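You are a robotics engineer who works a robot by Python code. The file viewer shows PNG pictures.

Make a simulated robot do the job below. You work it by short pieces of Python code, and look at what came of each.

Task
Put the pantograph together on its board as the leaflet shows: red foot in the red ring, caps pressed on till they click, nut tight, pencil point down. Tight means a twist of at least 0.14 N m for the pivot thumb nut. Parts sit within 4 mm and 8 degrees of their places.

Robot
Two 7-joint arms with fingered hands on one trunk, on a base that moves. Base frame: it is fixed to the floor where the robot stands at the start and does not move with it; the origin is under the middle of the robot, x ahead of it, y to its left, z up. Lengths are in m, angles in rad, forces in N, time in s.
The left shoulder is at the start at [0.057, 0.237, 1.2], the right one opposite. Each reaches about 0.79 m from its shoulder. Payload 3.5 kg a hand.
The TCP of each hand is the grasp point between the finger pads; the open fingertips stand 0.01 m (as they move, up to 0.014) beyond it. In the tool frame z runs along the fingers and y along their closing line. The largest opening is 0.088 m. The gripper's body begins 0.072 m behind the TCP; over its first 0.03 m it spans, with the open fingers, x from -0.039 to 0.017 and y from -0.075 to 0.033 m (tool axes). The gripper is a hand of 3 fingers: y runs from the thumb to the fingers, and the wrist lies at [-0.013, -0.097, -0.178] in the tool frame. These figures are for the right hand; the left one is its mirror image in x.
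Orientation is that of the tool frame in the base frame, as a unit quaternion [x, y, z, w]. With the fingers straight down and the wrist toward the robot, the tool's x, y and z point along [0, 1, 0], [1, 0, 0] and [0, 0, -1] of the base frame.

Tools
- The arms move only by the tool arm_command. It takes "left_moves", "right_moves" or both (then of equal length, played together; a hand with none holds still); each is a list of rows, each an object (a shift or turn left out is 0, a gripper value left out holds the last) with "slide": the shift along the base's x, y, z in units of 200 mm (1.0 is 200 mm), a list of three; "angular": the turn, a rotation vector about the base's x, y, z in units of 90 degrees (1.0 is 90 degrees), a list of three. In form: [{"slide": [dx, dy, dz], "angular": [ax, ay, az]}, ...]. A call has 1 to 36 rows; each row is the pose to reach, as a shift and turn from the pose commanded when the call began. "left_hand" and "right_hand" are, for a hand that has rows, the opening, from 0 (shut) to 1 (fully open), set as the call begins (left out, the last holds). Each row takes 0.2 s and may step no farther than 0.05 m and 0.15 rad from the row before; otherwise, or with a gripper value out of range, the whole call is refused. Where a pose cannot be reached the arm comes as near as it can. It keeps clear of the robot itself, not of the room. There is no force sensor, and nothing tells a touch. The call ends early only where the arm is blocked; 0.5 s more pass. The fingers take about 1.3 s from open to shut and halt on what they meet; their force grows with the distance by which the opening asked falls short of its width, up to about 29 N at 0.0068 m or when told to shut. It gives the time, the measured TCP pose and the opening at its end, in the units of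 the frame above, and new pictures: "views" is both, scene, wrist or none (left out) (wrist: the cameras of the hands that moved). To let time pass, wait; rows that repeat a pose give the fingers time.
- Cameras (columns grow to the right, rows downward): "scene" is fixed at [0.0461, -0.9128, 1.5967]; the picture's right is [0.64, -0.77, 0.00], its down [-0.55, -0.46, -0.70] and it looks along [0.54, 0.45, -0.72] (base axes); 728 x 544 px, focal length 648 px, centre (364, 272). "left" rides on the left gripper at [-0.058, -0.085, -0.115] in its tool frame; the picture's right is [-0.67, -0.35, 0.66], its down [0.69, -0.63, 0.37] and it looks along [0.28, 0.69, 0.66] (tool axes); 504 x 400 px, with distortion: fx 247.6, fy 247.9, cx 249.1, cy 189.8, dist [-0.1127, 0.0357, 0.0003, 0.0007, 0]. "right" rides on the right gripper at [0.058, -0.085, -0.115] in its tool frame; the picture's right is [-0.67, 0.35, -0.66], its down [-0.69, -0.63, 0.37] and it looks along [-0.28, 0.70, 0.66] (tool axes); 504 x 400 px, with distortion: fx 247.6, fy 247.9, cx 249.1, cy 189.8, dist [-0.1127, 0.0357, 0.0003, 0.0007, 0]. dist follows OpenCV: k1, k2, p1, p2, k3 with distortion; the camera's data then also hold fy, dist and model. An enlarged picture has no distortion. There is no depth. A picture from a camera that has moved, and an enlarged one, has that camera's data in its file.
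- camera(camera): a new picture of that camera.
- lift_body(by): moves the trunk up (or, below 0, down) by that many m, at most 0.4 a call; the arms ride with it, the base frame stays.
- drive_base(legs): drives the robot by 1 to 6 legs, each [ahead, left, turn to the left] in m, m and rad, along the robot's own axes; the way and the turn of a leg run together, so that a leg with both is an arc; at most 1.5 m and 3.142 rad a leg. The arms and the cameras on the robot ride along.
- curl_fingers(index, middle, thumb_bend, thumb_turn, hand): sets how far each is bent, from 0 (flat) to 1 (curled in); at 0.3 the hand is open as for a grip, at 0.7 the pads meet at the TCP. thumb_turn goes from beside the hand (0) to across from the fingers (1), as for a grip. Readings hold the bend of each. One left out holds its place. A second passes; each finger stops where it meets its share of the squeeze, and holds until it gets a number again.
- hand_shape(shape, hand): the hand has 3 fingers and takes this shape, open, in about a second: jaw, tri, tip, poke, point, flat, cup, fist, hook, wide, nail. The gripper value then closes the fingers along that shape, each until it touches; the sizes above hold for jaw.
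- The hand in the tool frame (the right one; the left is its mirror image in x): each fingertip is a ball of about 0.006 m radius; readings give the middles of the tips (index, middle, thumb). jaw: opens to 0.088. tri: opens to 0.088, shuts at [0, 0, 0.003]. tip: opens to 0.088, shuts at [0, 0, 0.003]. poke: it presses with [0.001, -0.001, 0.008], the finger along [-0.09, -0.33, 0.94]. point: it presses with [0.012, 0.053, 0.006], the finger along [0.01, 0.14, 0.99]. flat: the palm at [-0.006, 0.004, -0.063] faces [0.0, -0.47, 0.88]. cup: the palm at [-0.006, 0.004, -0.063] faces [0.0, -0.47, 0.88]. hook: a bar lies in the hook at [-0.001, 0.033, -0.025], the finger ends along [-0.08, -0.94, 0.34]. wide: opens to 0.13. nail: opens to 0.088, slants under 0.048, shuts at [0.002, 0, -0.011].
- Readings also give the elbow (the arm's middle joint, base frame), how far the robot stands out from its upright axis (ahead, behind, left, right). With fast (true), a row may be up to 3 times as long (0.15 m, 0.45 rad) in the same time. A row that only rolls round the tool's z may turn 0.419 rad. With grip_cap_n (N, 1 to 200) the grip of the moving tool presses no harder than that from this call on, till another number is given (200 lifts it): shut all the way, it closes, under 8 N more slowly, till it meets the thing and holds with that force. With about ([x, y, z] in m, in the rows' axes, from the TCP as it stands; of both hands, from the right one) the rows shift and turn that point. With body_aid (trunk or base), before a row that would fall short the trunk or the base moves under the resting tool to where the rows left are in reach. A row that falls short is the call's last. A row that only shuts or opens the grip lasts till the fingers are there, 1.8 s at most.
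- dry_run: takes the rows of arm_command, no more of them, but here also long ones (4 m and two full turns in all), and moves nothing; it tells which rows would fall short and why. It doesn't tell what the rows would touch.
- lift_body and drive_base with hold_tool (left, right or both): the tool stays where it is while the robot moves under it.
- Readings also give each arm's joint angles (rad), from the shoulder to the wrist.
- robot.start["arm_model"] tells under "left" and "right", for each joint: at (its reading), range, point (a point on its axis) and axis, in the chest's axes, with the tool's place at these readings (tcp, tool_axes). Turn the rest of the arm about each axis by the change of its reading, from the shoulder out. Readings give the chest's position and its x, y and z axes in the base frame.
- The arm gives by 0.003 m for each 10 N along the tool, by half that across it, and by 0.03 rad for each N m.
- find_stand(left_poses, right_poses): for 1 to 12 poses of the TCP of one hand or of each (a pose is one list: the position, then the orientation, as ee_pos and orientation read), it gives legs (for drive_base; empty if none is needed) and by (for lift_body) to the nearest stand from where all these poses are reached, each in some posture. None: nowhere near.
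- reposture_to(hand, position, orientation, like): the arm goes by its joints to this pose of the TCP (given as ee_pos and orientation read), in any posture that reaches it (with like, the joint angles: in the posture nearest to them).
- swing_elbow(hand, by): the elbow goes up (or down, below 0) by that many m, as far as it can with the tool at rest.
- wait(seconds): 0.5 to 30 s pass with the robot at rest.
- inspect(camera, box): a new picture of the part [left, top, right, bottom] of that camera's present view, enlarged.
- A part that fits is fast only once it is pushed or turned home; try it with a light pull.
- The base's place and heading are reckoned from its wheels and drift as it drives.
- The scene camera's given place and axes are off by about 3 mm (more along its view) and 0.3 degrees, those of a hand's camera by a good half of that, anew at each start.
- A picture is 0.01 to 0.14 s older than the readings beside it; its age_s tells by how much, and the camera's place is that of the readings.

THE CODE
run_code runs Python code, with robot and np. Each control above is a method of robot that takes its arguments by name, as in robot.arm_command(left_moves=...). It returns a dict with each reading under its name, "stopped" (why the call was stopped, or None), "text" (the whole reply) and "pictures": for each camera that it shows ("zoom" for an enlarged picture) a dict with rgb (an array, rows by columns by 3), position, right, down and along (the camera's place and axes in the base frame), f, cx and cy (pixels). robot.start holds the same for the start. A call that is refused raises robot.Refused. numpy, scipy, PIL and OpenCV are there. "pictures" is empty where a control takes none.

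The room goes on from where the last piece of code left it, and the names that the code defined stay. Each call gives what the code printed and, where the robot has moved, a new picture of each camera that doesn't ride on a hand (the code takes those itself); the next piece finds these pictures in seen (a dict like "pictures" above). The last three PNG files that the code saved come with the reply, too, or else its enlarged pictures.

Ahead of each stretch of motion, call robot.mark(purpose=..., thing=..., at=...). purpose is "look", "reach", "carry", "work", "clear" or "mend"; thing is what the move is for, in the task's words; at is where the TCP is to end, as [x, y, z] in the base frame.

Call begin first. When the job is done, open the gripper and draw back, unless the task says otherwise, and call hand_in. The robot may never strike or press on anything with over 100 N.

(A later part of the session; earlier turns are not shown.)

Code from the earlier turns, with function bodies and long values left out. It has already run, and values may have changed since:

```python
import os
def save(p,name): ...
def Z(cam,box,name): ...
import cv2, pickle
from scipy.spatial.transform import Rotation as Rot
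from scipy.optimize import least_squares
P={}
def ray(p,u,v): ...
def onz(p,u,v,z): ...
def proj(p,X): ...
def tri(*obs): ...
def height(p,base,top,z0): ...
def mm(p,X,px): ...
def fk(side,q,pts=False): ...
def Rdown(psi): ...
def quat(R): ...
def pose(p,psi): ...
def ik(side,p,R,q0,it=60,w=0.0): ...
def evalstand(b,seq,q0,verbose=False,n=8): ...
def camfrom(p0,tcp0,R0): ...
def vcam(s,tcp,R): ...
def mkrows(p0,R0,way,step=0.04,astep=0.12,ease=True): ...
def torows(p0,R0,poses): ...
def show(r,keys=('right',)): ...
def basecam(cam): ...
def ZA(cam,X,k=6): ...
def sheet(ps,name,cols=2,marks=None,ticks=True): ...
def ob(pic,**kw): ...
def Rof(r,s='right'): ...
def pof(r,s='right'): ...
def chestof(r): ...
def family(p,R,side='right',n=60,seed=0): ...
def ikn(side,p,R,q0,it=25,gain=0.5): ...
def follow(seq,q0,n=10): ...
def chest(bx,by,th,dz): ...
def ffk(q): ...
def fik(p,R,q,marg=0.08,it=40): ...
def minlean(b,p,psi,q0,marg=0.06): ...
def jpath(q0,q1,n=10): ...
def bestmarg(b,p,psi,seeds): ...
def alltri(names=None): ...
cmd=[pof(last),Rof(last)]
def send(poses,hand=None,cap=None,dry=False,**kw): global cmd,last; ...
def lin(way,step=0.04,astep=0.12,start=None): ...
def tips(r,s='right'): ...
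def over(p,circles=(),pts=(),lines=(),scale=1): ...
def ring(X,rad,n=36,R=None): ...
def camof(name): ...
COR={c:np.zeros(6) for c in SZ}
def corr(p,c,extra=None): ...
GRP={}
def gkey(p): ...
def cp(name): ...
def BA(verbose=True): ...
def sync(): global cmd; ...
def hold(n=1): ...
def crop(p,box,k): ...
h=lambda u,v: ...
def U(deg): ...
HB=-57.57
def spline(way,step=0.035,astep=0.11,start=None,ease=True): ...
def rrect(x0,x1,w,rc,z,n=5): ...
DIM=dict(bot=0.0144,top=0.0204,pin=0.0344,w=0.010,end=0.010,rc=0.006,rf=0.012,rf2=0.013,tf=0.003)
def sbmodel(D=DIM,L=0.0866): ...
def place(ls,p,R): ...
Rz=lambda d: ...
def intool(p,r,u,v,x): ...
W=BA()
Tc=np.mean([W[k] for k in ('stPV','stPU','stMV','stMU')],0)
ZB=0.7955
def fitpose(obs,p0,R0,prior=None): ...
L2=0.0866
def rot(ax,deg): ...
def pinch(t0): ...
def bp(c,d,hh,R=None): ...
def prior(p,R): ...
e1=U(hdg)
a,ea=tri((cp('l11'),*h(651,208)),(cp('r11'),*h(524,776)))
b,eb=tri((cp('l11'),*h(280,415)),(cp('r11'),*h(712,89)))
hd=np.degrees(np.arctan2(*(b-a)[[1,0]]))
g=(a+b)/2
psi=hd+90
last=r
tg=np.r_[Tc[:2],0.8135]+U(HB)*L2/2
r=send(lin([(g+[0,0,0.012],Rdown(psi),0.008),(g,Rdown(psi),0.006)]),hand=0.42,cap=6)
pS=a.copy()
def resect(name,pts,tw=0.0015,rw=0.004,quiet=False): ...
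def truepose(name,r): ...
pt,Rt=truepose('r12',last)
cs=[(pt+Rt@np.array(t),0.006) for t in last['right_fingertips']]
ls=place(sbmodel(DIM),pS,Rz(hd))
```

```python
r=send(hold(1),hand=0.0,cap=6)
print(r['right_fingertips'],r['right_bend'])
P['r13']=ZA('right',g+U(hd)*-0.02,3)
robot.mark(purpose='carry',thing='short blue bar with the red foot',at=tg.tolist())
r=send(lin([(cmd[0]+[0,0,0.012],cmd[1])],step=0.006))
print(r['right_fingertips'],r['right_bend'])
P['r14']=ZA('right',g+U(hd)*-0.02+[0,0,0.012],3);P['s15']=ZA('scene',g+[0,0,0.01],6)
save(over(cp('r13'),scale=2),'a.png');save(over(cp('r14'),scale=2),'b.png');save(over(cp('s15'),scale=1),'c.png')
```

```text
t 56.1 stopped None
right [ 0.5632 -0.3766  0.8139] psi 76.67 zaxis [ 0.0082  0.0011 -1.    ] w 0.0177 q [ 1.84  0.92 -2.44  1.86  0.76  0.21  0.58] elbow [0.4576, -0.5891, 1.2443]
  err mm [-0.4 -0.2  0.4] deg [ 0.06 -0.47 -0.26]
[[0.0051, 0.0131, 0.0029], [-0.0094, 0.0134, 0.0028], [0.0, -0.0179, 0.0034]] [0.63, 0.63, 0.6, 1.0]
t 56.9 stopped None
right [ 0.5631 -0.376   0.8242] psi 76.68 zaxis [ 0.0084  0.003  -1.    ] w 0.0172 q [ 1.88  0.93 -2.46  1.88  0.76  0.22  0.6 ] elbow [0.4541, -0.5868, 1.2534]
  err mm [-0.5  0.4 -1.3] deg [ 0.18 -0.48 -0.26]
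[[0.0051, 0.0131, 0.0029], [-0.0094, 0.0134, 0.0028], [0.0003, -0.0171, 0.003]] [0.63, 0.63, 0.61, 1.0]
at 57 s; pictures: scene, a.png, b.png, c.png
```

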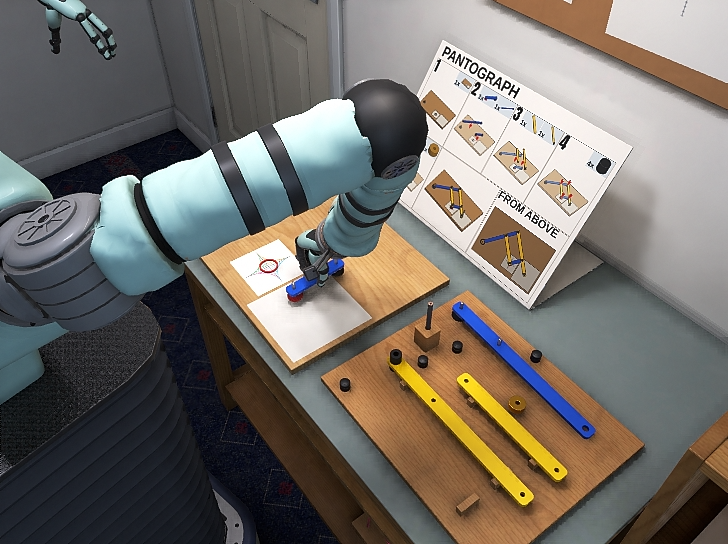

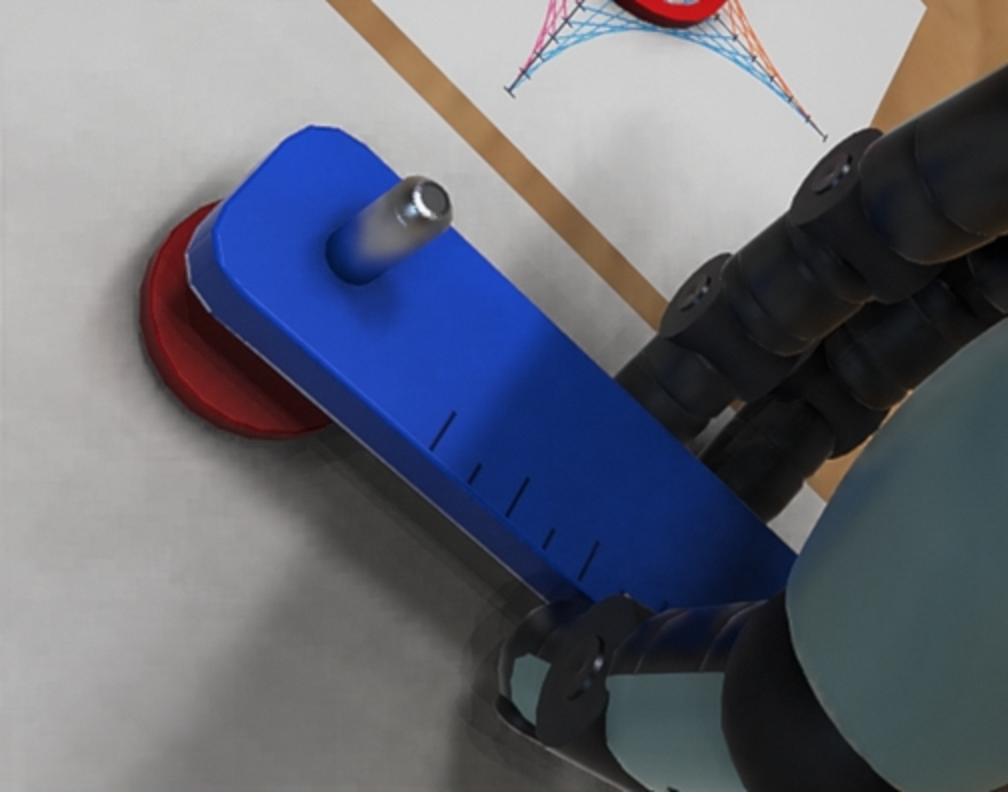

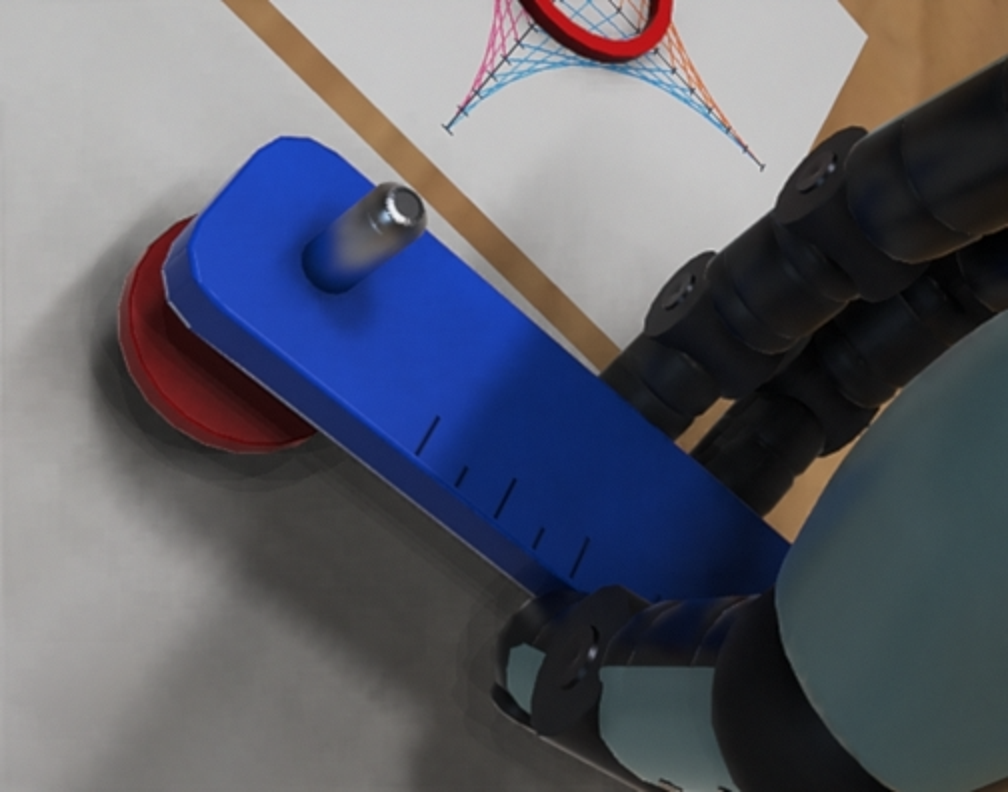

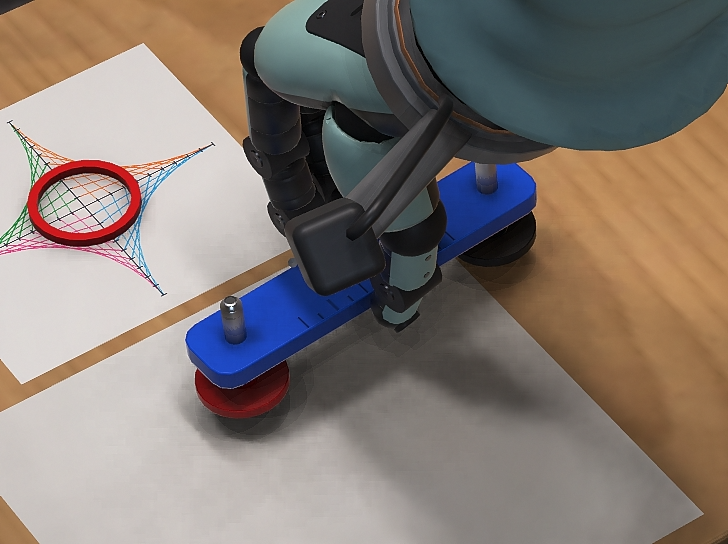

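```python
resect('r14',{'stMV':h(448,128),'stPU':h(762,167),'pa':h(868,37)})
pt,Rt=truepose('r14',last)
a,ea=tri((cp('r14'),*h(404,206)),(cp('s15'),230.5,301)); b=onz(cp('s15'),487,186,a[2]-0.014)
hd2=np.degrees(np.arctan2(*(b-a)[[1,0]])); print(a,ea,b,np.linalg.norm((a-b)[:2]),hd2,pt,Rt.T@(a-pt))
sync()
Dz=Rz(HB-hd2); Rn=Dz@cmd[1]; pn=np.r_[Tc[:2],0.8296+0.008]+Dz@(pt-a); print(pn)
poses=spline([((cmd[0]+pn)/2+[0,0,0.004],Rz((HB-hd2)/2)@cmd[1]),(pn,Rn)],step=0.015,astep=0.11)
r=send(poses); print(r['right_fingertips'])
def look3(tag,X,kr=4,kl=6,ks=6,Xl=None):
    P['r'+tag]=ZA('right',X,kr); Xl=X if Xl is None else Xl
    P['l'+tag]=ZA('left',Xl,kl);P['s'+tag]=ZA('scene',Xl,ks)
    save(over(P['r'+tag],scale=2),'a.png');save(over(P['l'+tag],scale=2),'b.png');save(over(P['s'+tag],scale=2),'c.png')
look3('16',Tc+[0,0,0.015],3.5,Xl=Tc+U(HB)*0.03+[0,0,0.015])
```

```text
resect [-0.1  0.   0.1 -0.2  0.1  0. ] [-0.  -0.9 -0.3] [ 0.1   0.02 -0.  ]
[ 0.5213 -0.3689  0.8387] [0.0001, 0.0001] [ 0.6085 -0.3834  0.8247] 0.0883664609498229 -9.39981941997947 [ 0.5624 -0.3752  0.8248] [ 0.0413 -0.0032 -0.0141]
[ 0.5711 -0.3137  0.8238]
t 59.0 stopped None
right [ 0.571  -0.3129  0.8237] psi 28.41 zaxis [ 0.0096 -0.0034 -0.9999] w 0.0172 q [ 1.3   0.96 -1.62  2.09  0.78 -1.08  1.64] elbow [0.4409, -0.6258, 1.1224]
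  err mm [-0.1  0.8 -0.1] deg [ 0.05 -0.1  -0.1 ]
[[0.0051, 0.0131, 0.0029], [-0.0094, 0.0134, 0.0028], [0.0003, -0.0171, 0.003]]
at 59 s; pictures: scene, a.png, b.png, c.png
```

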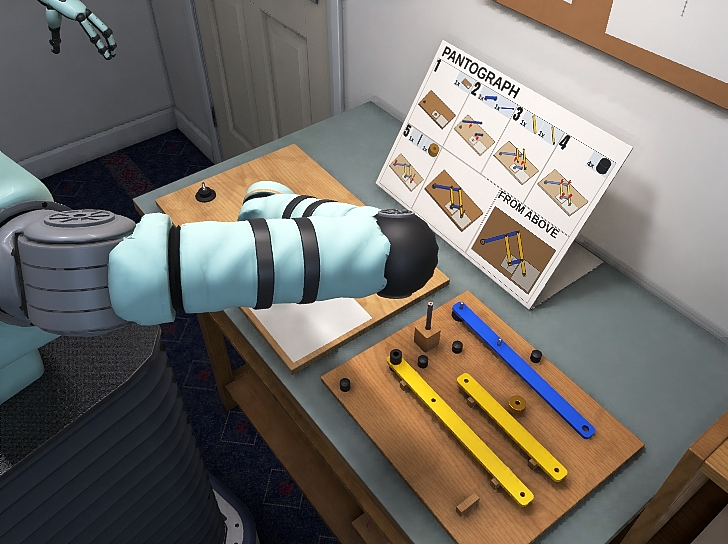

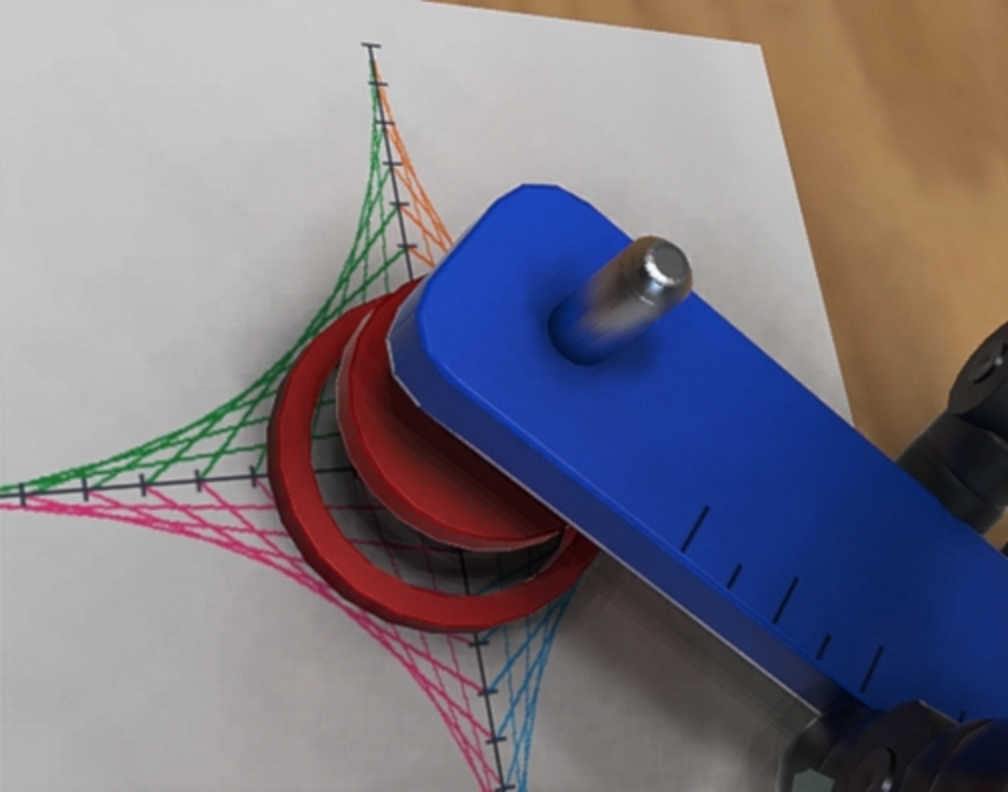

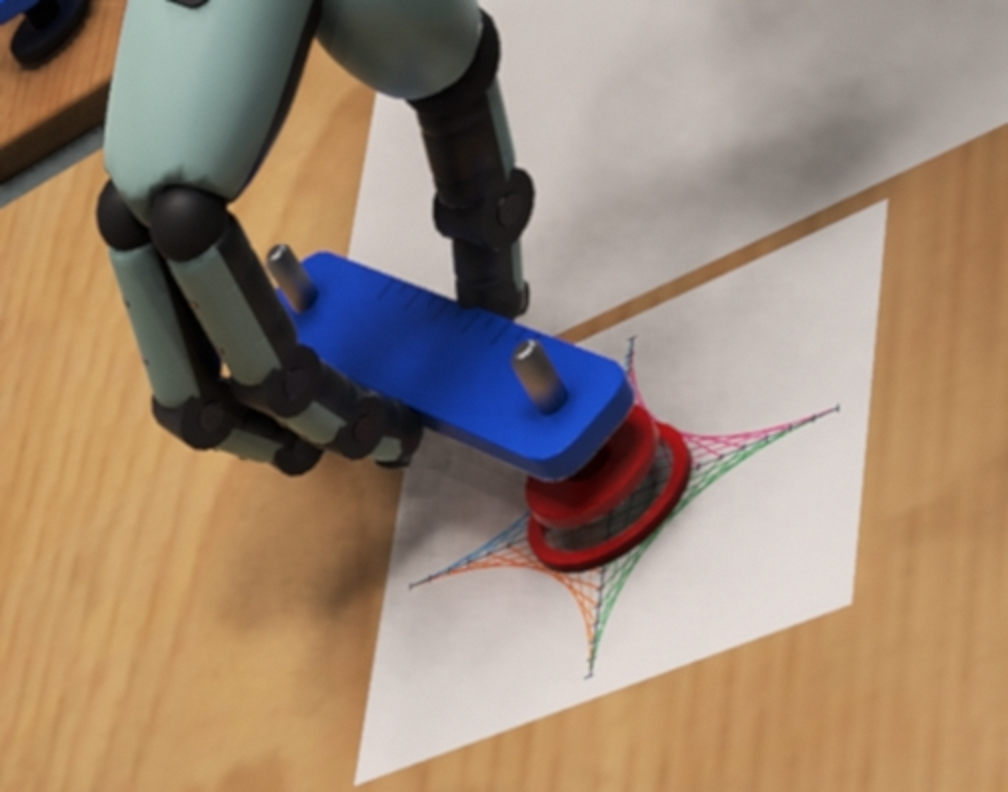

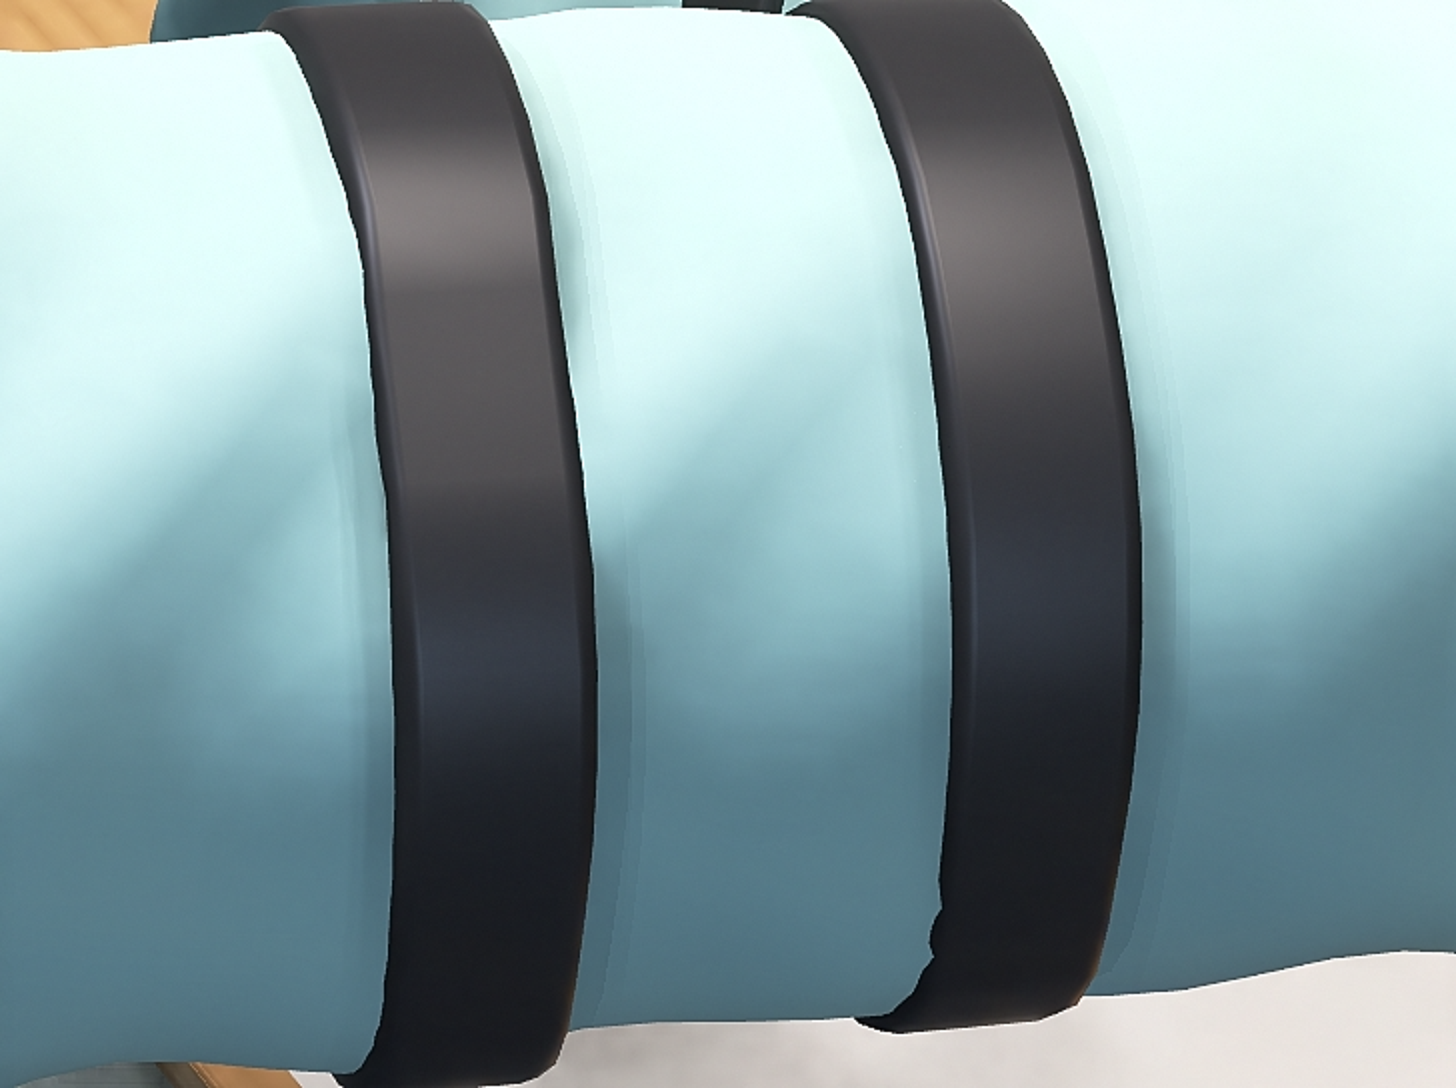

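```python
def dpoly(uv,poly):
    a=poly[:-1];b=poly[1:];d=b-a;t=np.clip(((uv-a)*d).sum(1)/np.maximum((d*d).sum(1),1e-12),0,1);q=a+t[:,None]*d;e=uv-q;i=np.argmin((e*e).sum(1))
    return np.sign(d[i,0]*e[i,1]-d[i,1]*e[i,0])*np.linalg.norm(e[i])
def fit2(obs,curves,p0,R0,prior=None):
    cps={a:cp(a) for a in set([o[0] for o in obs]+[c[0] for c in curves])}
    def f(x):
        R=cv2.Rodrigues(x[3:])[0]@R0; p=p0+x[:3]
        res=[proj(cps[a],p+R@np.array(m))-np.array(uv) for a,m,uv in obs]
        for a,m,pts in curves:
            pl=proj(cps[a],p+np.array(m)@R.T); res.append([dpoly(np.array(uv),pl) for uv in pts])
        if prior: res.append(prior(p,R))
        res.append(x[3:]/0.3)
        return np.concatenate(res)
    s=least_squares(f,np.zeros(6),x_scale=1e-3); print('res',s.fun[:-3].round(1))
    p,R=p0+s.x[:3],cv2.Rodrigues(s.x[3:])[0]@R0
    print('pose',p,'yaw,pitch,roll',Rot.from_matrix(R).as_euler('ZYX',degrees=True).round(2))
    return p,R
H=lambda *pts:[h(*q) for q in pts]
DIM.update(bot=0.014,top=0.020,pin=0.034,rf=0.0128,rf2=0.0128)
resect('l16',dict(stPU=h(411,586),stPV=h(589,677),stMU=h(838,408),stMV=h(632,338),pd=h(852,603),pc=h(888,199),pa=h(355,785)),tw=0.0005)
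W['tick9']=Tc+(W['stMU']-Tc)*0.7; W['tick7']=Tc+(W['stMV']-Tc)*0.6
resect('r16',{'stPV':h(371,45),'pa':h(760,44),'tick9':h(23,493),'tick7':h(497,740)})
edge=lambda y,z,x0=-0.005,x1=0.09:[(x0,y,z),(x1,y,z)]
curves=[('r16',edge(0.011,0.020),H((695,295),(897,464),(1005,556))),('r16',edge(-0.011,0.014),H((420,407),(600,549),(815,712))),
 ('r16',ring((0,0,0.020),0.003),H((548,322),(558,351),(585,365))),('r16',ring((0,0,0),0.0126,72),H((337,400),(370,495),(440,544),(500,551)))]
obs=[('r16',(0,0,0.034),h(670,265)),('l16',(0,0,0.034),h(525,348)),('l16',(L2,0,0.034),h(276,251))]
pB,RB=fit2(obs,curves,np.r_[Tc[:2],ZB+0.008],Rz(HB))
print('foot vs ring mm',(pB-Tc)*1000,'C foot z',(pB+RB@[L2,0,0])[2]-ZB)
ls=place(sbmodel(DIM),pB,RB)+[ring(Tc+[0,0,0.003],0.0135),ring(Tc+[0,0,0.003],0.0163)]
save(over(cp('r16'),lines=ls,scale=2),'a.png');save(over(cp('l16'),lines=ls,scale=2),'b.png')
```

```text
resect [ 0.5  0.1  0.2 -0.6 -0.1  0.3  0.2  0.3 -0.3  0.4 -0.5 -0.5 -0.  -0. ] [ 0. -0.  0.] [ 0.05  0.06 -0.02]
resect [-7.1 -4.3  0.6 -1.9 12.3 -1.7 -7.9  7.2] [-0.3  1.8  6.2] [ 0.67 -0.49  0.31]
res [-1.1 -1.3 -3.   2.2  0.3  0.7  5.1  2.3  1.4 -2.9 -1.6 -4.6 -0.4 -0.2 -0.4 -1.7 -0.1  0.1 -0.4]
pose [ 0.55   -0.2775  0.8042] yaw,pitch,roll [-59.53  -1.4    1.65]
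foot vs ring mm [1.5274 1.478  8.7479] C foot z 0.010842205519165815
at 59 s; pictures: a.png, b.png
```

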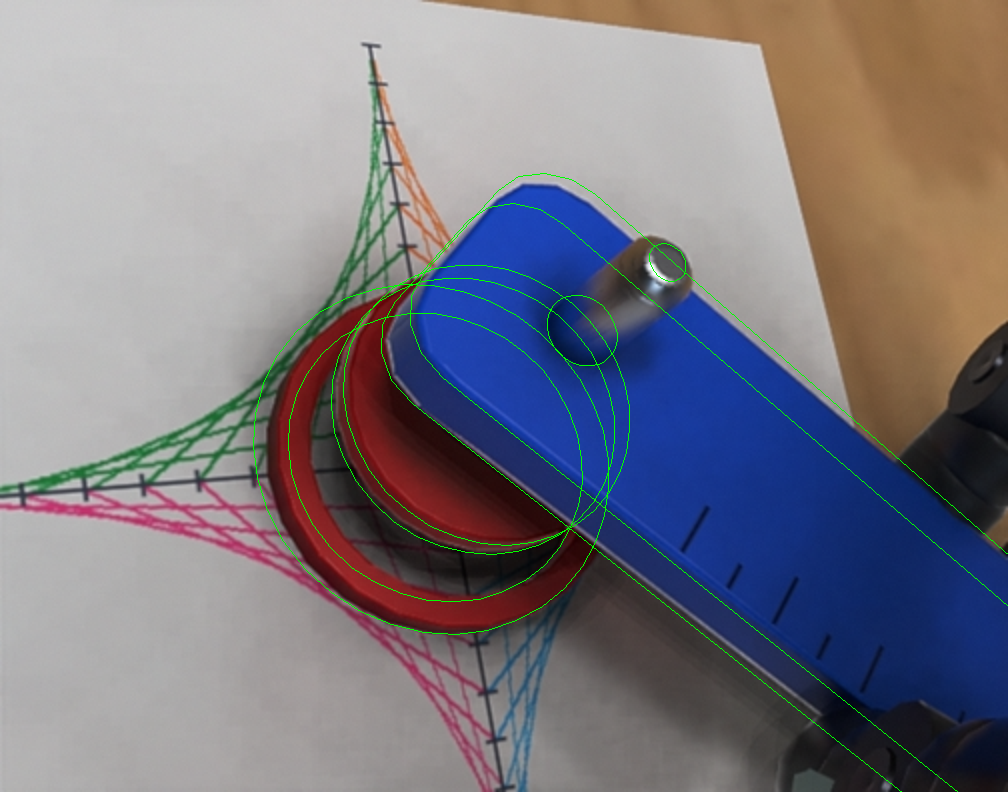

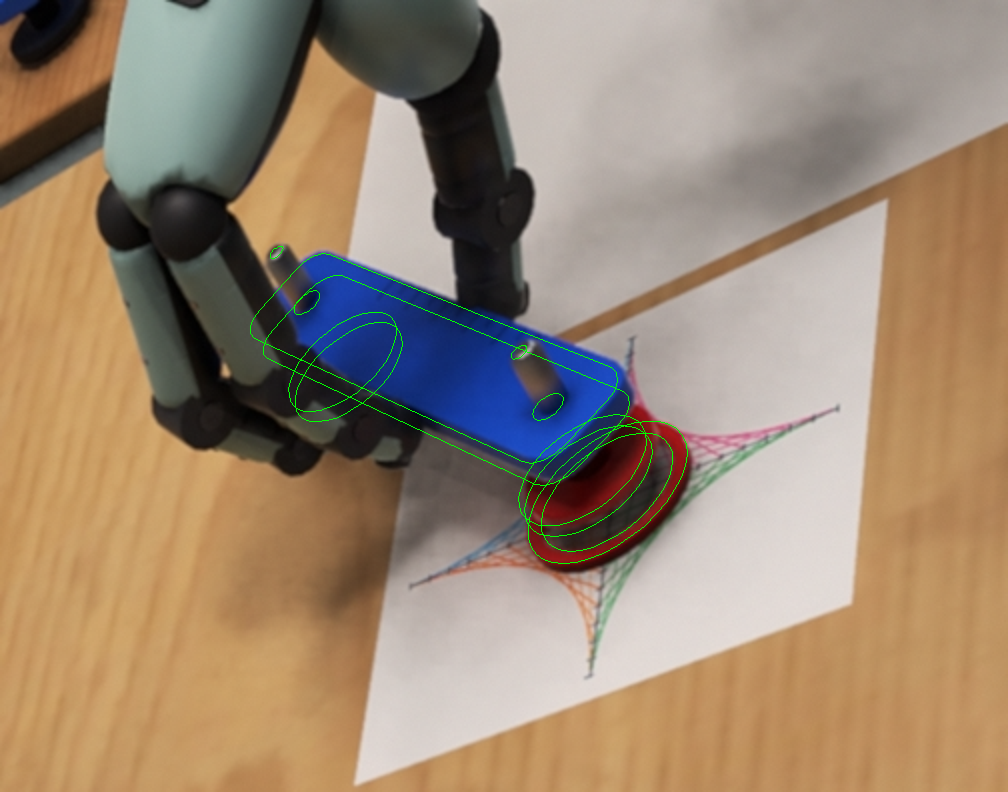

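```python
W['tick9']=Tc+(W['stMU']-Tc)*0.8
resect('r16',{'stPV':h(371,45),'pa':h(760,44),'tick9':h(23,493),'tick7':h(497,740)})
pB,RB=fit2(obs,curves,np.r_[Tc[:2],ZB+0.008],Rz(HB))
print('foot vs ring mm',(pB-Tc)*1000,'C foot z',(pB+RB@[L2,0,0])[2]-ZB)
ls=place(sbmodel(DIM),pB,RB)+[ring(Tc+[0,0,0.003],0.0135),ring(Tc+[0,0,0.003],0.0163)]
save(over(cp('r16'),lines=ls,scale=2),'a.png');save(over(cp('l16'),lines=ls,scale=2),'b.png')
pt,Rt=truepose('r16',last); print(pt-pof(last), Rt.T@(pB+RB@[0,0,0.034]-pt))
```

```text
resect [ 0.2  0.3  0.2  0.3 -0.4 -0.2 -0.  -0.3] [-1.  -0.7  0. ] [-0.1   0.02  0.15]
res [-1.4 -1.2 -0.4  0.1  1.  -0.2  1.5 -0.1 -0.4 -4.4  0.8 -0.8 -0.6 -0.3 -0.2 -1.8 -0.   0.6  0.6]
pose [ 0.5476 -0.2773  0.805 ] yaw,pitch,roll [-59.09  -1.5   -0.62]
foot vs ring mm [-0.876   1.6612  9.5014] C foot z 0.011737955234434883
[-0.0006  0.0008 -0.0005] [ 0.0422 -0.0032 -0.0161]
at 59 s; pictures: a.png, b.png
```

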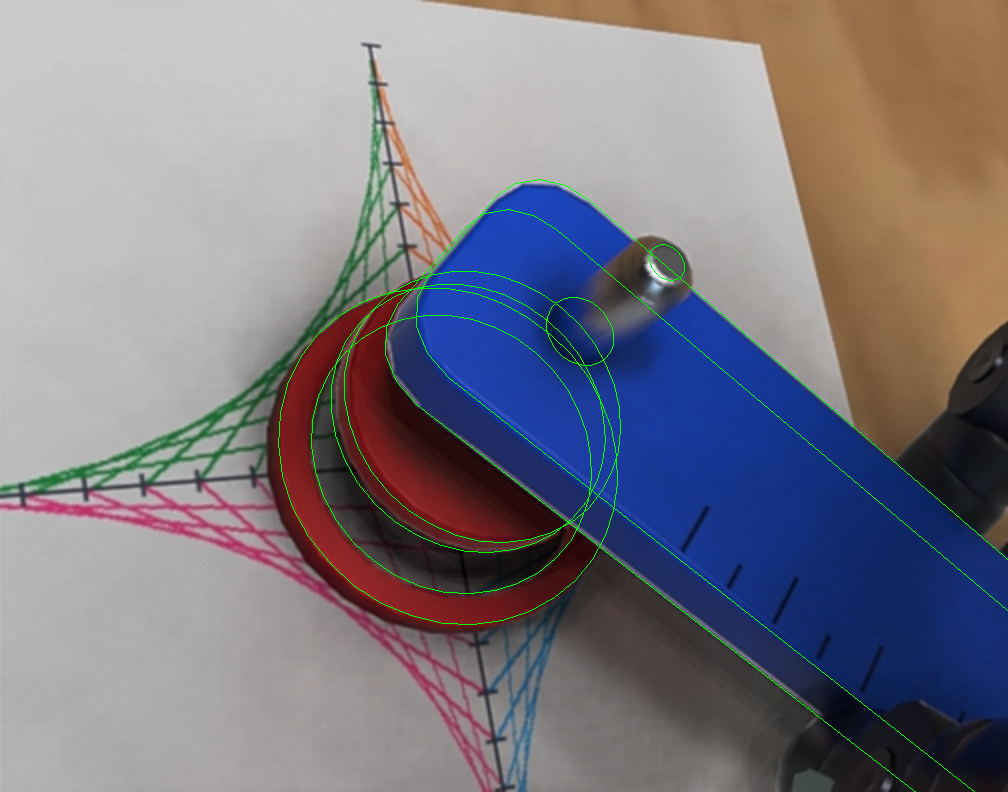

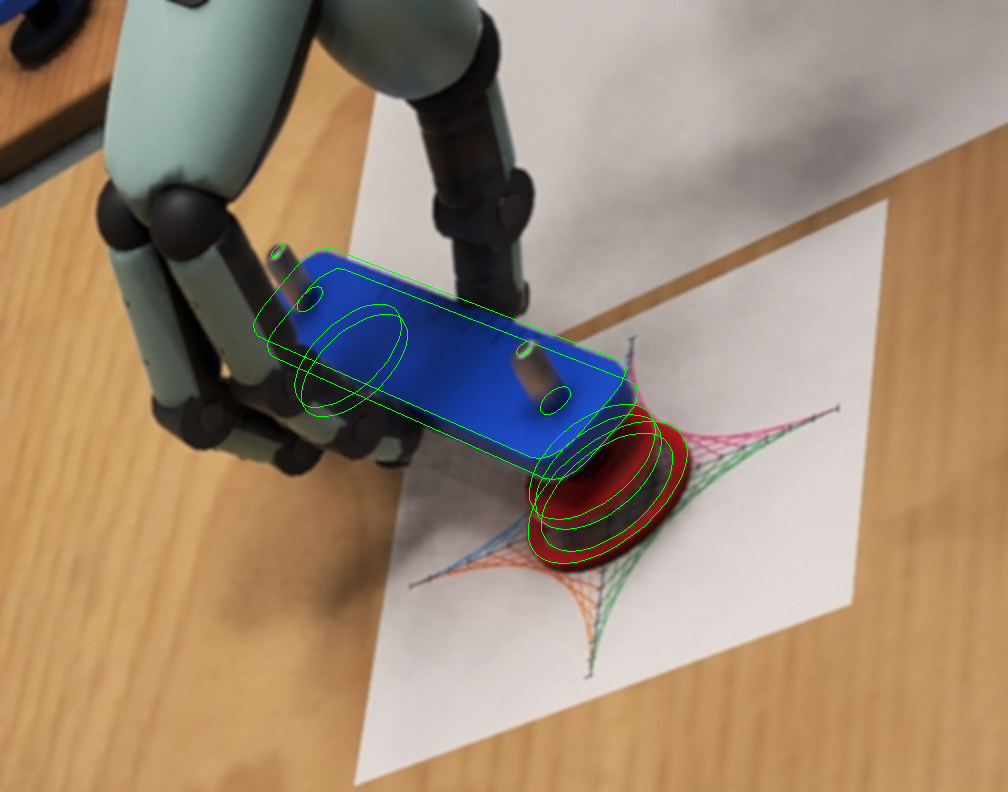

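```python
curves2=curves+[('l16',ring((0,0,0),0.0126,72),H((560,528),(610,510),(640,475),(658,440))),('l16',ring((0,0,0.003),0.0126,72),H((527,487))),('l16',edge(-0.011,0.020),H((345,257),(440,293),(600,354)))]
pB,RB=fit2(obs,curves2,np.r_[Tc[:2],ZB+0.008],Rz(HB))
print('foot vs ring mm',(pB-Tc)*1000)
def moveobj(pB,RB,pD,RD):
    """tool pose that takes the held thing from (pB,RB) to (pD,RD)"""
    D=RD@RB.T; return np.array(pD)+D@(cmd[0]-pB),D@cmd[1]
sync()
RD=Rz(HB)@Rot.from_euler('y',-0.6,degrees=True).as_matrix()@Rot.from_euler('x',Rot.from_matrix(RB).as_euler('ZYX')[2]).as_matrix()
t=moveobj(pB,RB,Tc+[0,0,0.004],RD)
r=send(lin([t],step=0.003))
look3('17',Tc+[0,0,0.01],3.5,Xl=Tc+U(HB)*0.03+[0,0,0.015]); os.remove('c.png')
```

```text
res [-1.  -0.6 -0.4 -0.3  0.9  0.2  1.8  0.2 -0.1  4.8  0.9 -0.6 -0.2 -0.2 -0.4 -1.4  0.4  1.   0.8  0.  -1.1 -3.6 -1.2  1.5 -0.7 -0.7 -0.8]
pose [ 0.5477 -0.2772  0.805 ] yaw,pitch,roll [-58.98  -1.35  -0.36]
foot vs ring mm [-0.8148  1.6868  9.569 ]
t 59.8 stopped None
right [ 0.5737 -0.3153  0.8174] psi 29.59 zaxis [ 0.001   0.0017 -1.    ] w 0.0168 q [ 1.3   0.96 -1.63  2.07  0.77 -1.02  1.59] elbow [0.4347, -0.6313, 1.1213]
  err mm [ 0.9 -1.1 -0.2] deg [-0.36  0.09 -0.22]
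at 60 s; pictures: scene, a.png, b.png
```

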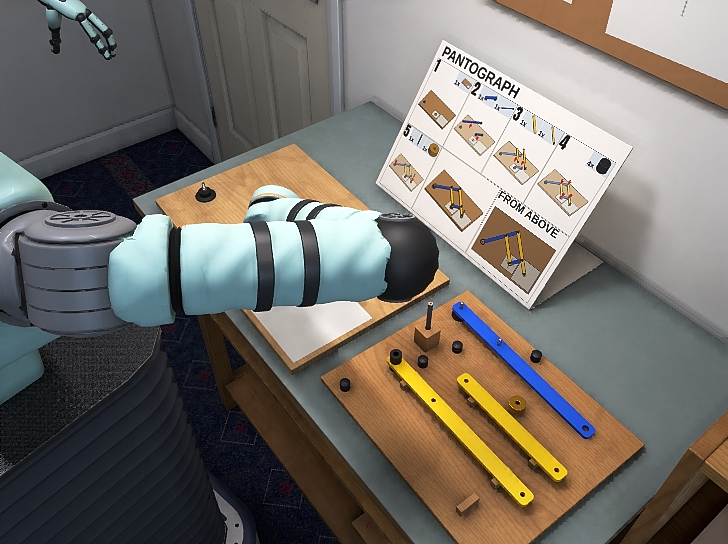

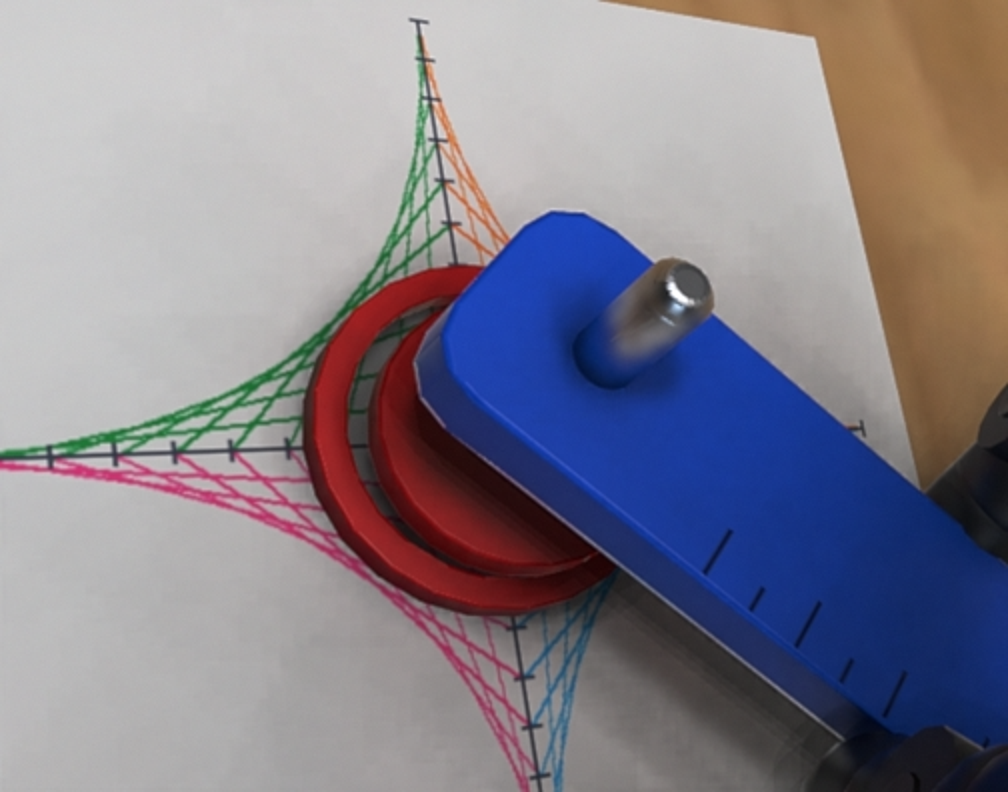

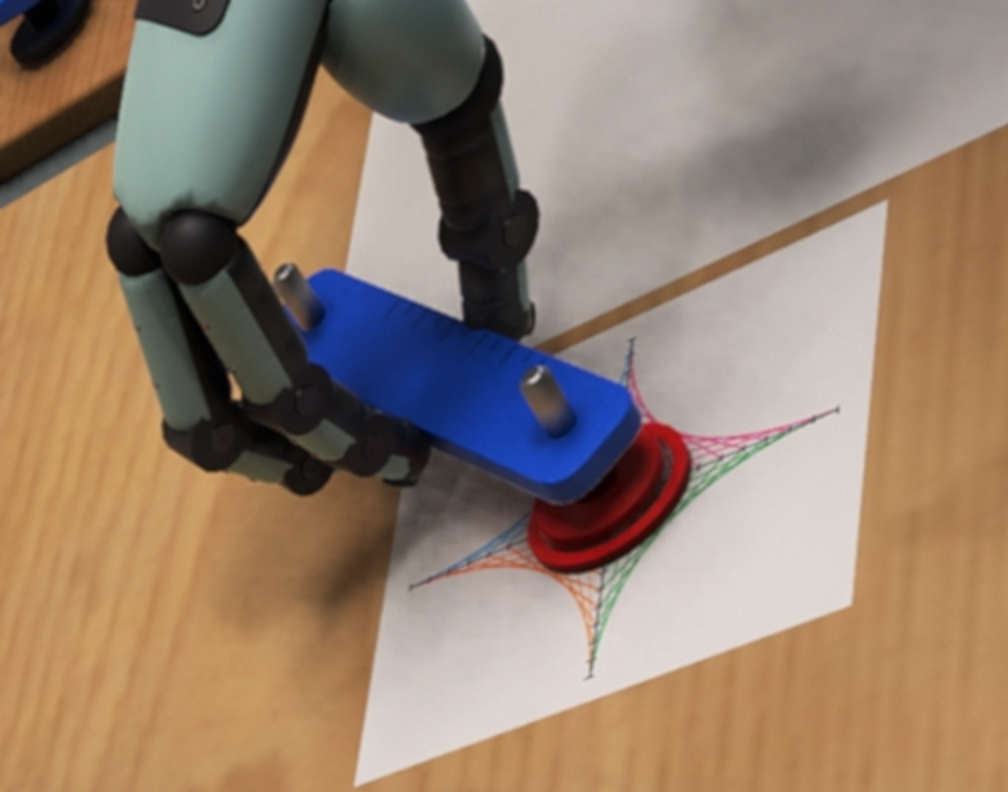

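```python
resect('l17',dict(stPU=h(411,587),stPV=h(589,678),stMU=h(838,409),stMV=h(632,339),pd=h(852,604),pc=h(888,200),pa=h(355,786)),tw=0.0005)
resect('r17',{'stPV':h(418,21),'pa':h(815,37),'tick9':h(50,458),'tick7':h(531,726),'stPU':h(863,427)})
curves=[('r17',edge(0.011,0.020),H((714,317),(845,427),(928,499))),('r17',edge(-0.011,0.014),H((447,429),(612,566),(838,738))),
 ('r17',ring((0,0,0.020),0.003),H((573,350),(583,377),(610,389))),('r17',ring((0,0,0),0.0124,72),H((369,430),(403,525),(460,566),(530,577))),
 ('l17',edge(-0.011,0.020),H((345,271),(450,318),(600,378)))]
obs=[('r17',(0,0,0.034),h(691,283)),('l17',(0,0,0.034),h(534,374)),('l17',(L2,0,0.034),h(285,272))]
pB,RB=fit2(obs,curves,np.r_[Tc[:2],ZB+0.004],Rz(HB))
print('foot vs ring mm',(pB-Tc)*1000,'C foot z',(pB+RB@[L2,0,0])[2]-ZB)
ls=place(sbmodel(DIM),pB,RB)+[ring(Tc+[0,0,0.003],0.0135),ring(Tc+[0,0,0.003],0.0163)]
save(over(cp('r17'),lines=ls,scale=2),'a.png');save(over(cp('l17'),lines=ls,scale=2),'b.png')
```

```text
resect [ 0.5  0.   0.2 -0.6 -0.1  0.3  0.2  0.3 -0.3  0.5 -0.5 -0.5  0.  -0. ] [ 0. -0.  0.] [ 0.05  0.07 -0.01]
resect [ 0.2  0.5  0.  -0.  -0.4 -0.7  0.4  0.2 -0.3  0.3] [-1.1  0.1 -0.3] [-0.17 -0.07  0.1 ]
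res [-1.5  0.3 -1.2  1.4 -0.2  0.3  0.6 -0.6 -0.4 -3.8  2.  -0.7 -1.   0.2 -0.1 -1.9  0.6  1.1  1.3 -0.  -1.9 -1.2]
pose [ 0.5489 -0.2801  0.7976] yaw,pitch,roll [-59.11  -2.39  -1.99]
foot vs ring mm [ 0.3926 -1.1788  2.0996] C foot z 0.00567925891770471
at 60 s; pictures: a.png, b.png
```

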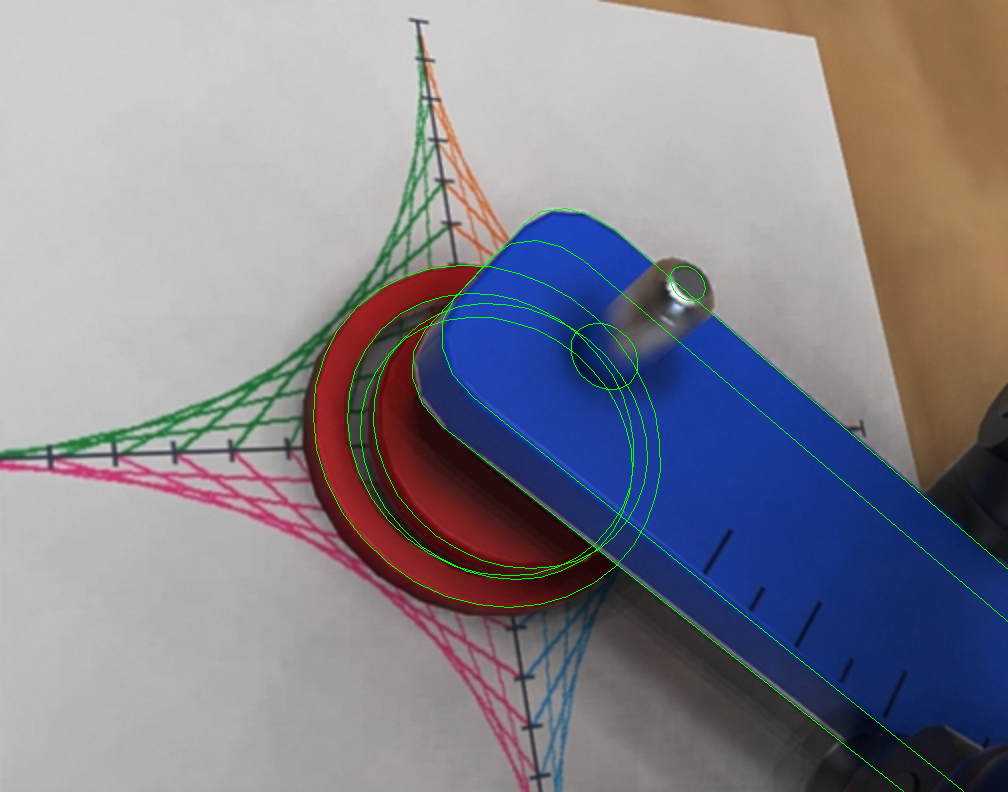

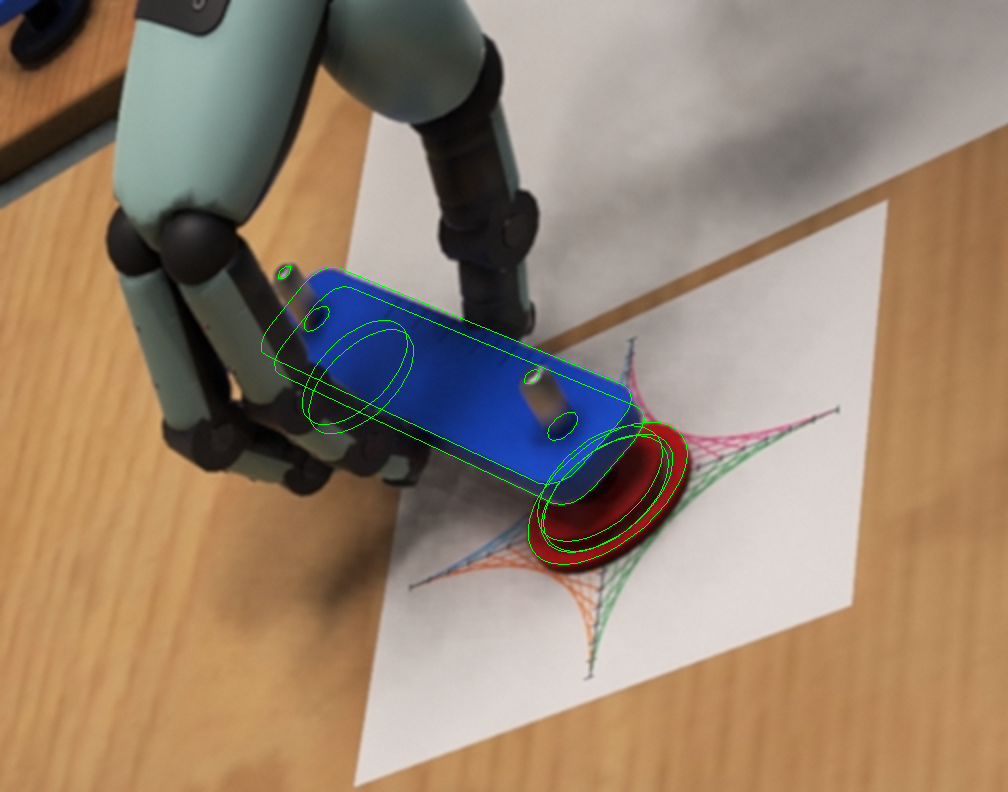

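```python
sync()
d=np.array([-0.0007,0.0012,0])
r=send([(cmd[0]+d,cmd[1]),(cmd[0]+d+[0,0,-0.0012],cmd[1]),(cmd[0]+d+[0,0,-0.0026],cmd[1]),(cmd[0]+d+[0,0,-0.004],cmd[1])])
print(r['right_fingertips'])
look3('18',Tc+[0,0,0.01],3.5,Xl=Tc+U(HB)*0.03+[0,0,0.015]); os.remove('c.png')
```

```text
t 61.1 stopped None
right [ 0.572  -0.3129  0.8153] psi 29.59 zaxis [ 0.0027  0.0007 -1.    ] w 0.0168 q [ 1.29  0.95 -1.62  2.06  0.76 -1.03  1.6 ] elbow [0.438, -0.6259, 1.1163]
  err mm [-1.   1.2  1.9] deg [-0.06 -0.1  -0.  ]
[[0.0051, 0.0131, 0.0029], [-0.0094, 0.0134, 0.0028], [0.0003, -0.0171, 0.003]]
at 61 s; pictures: scene, a.png, b.png
```

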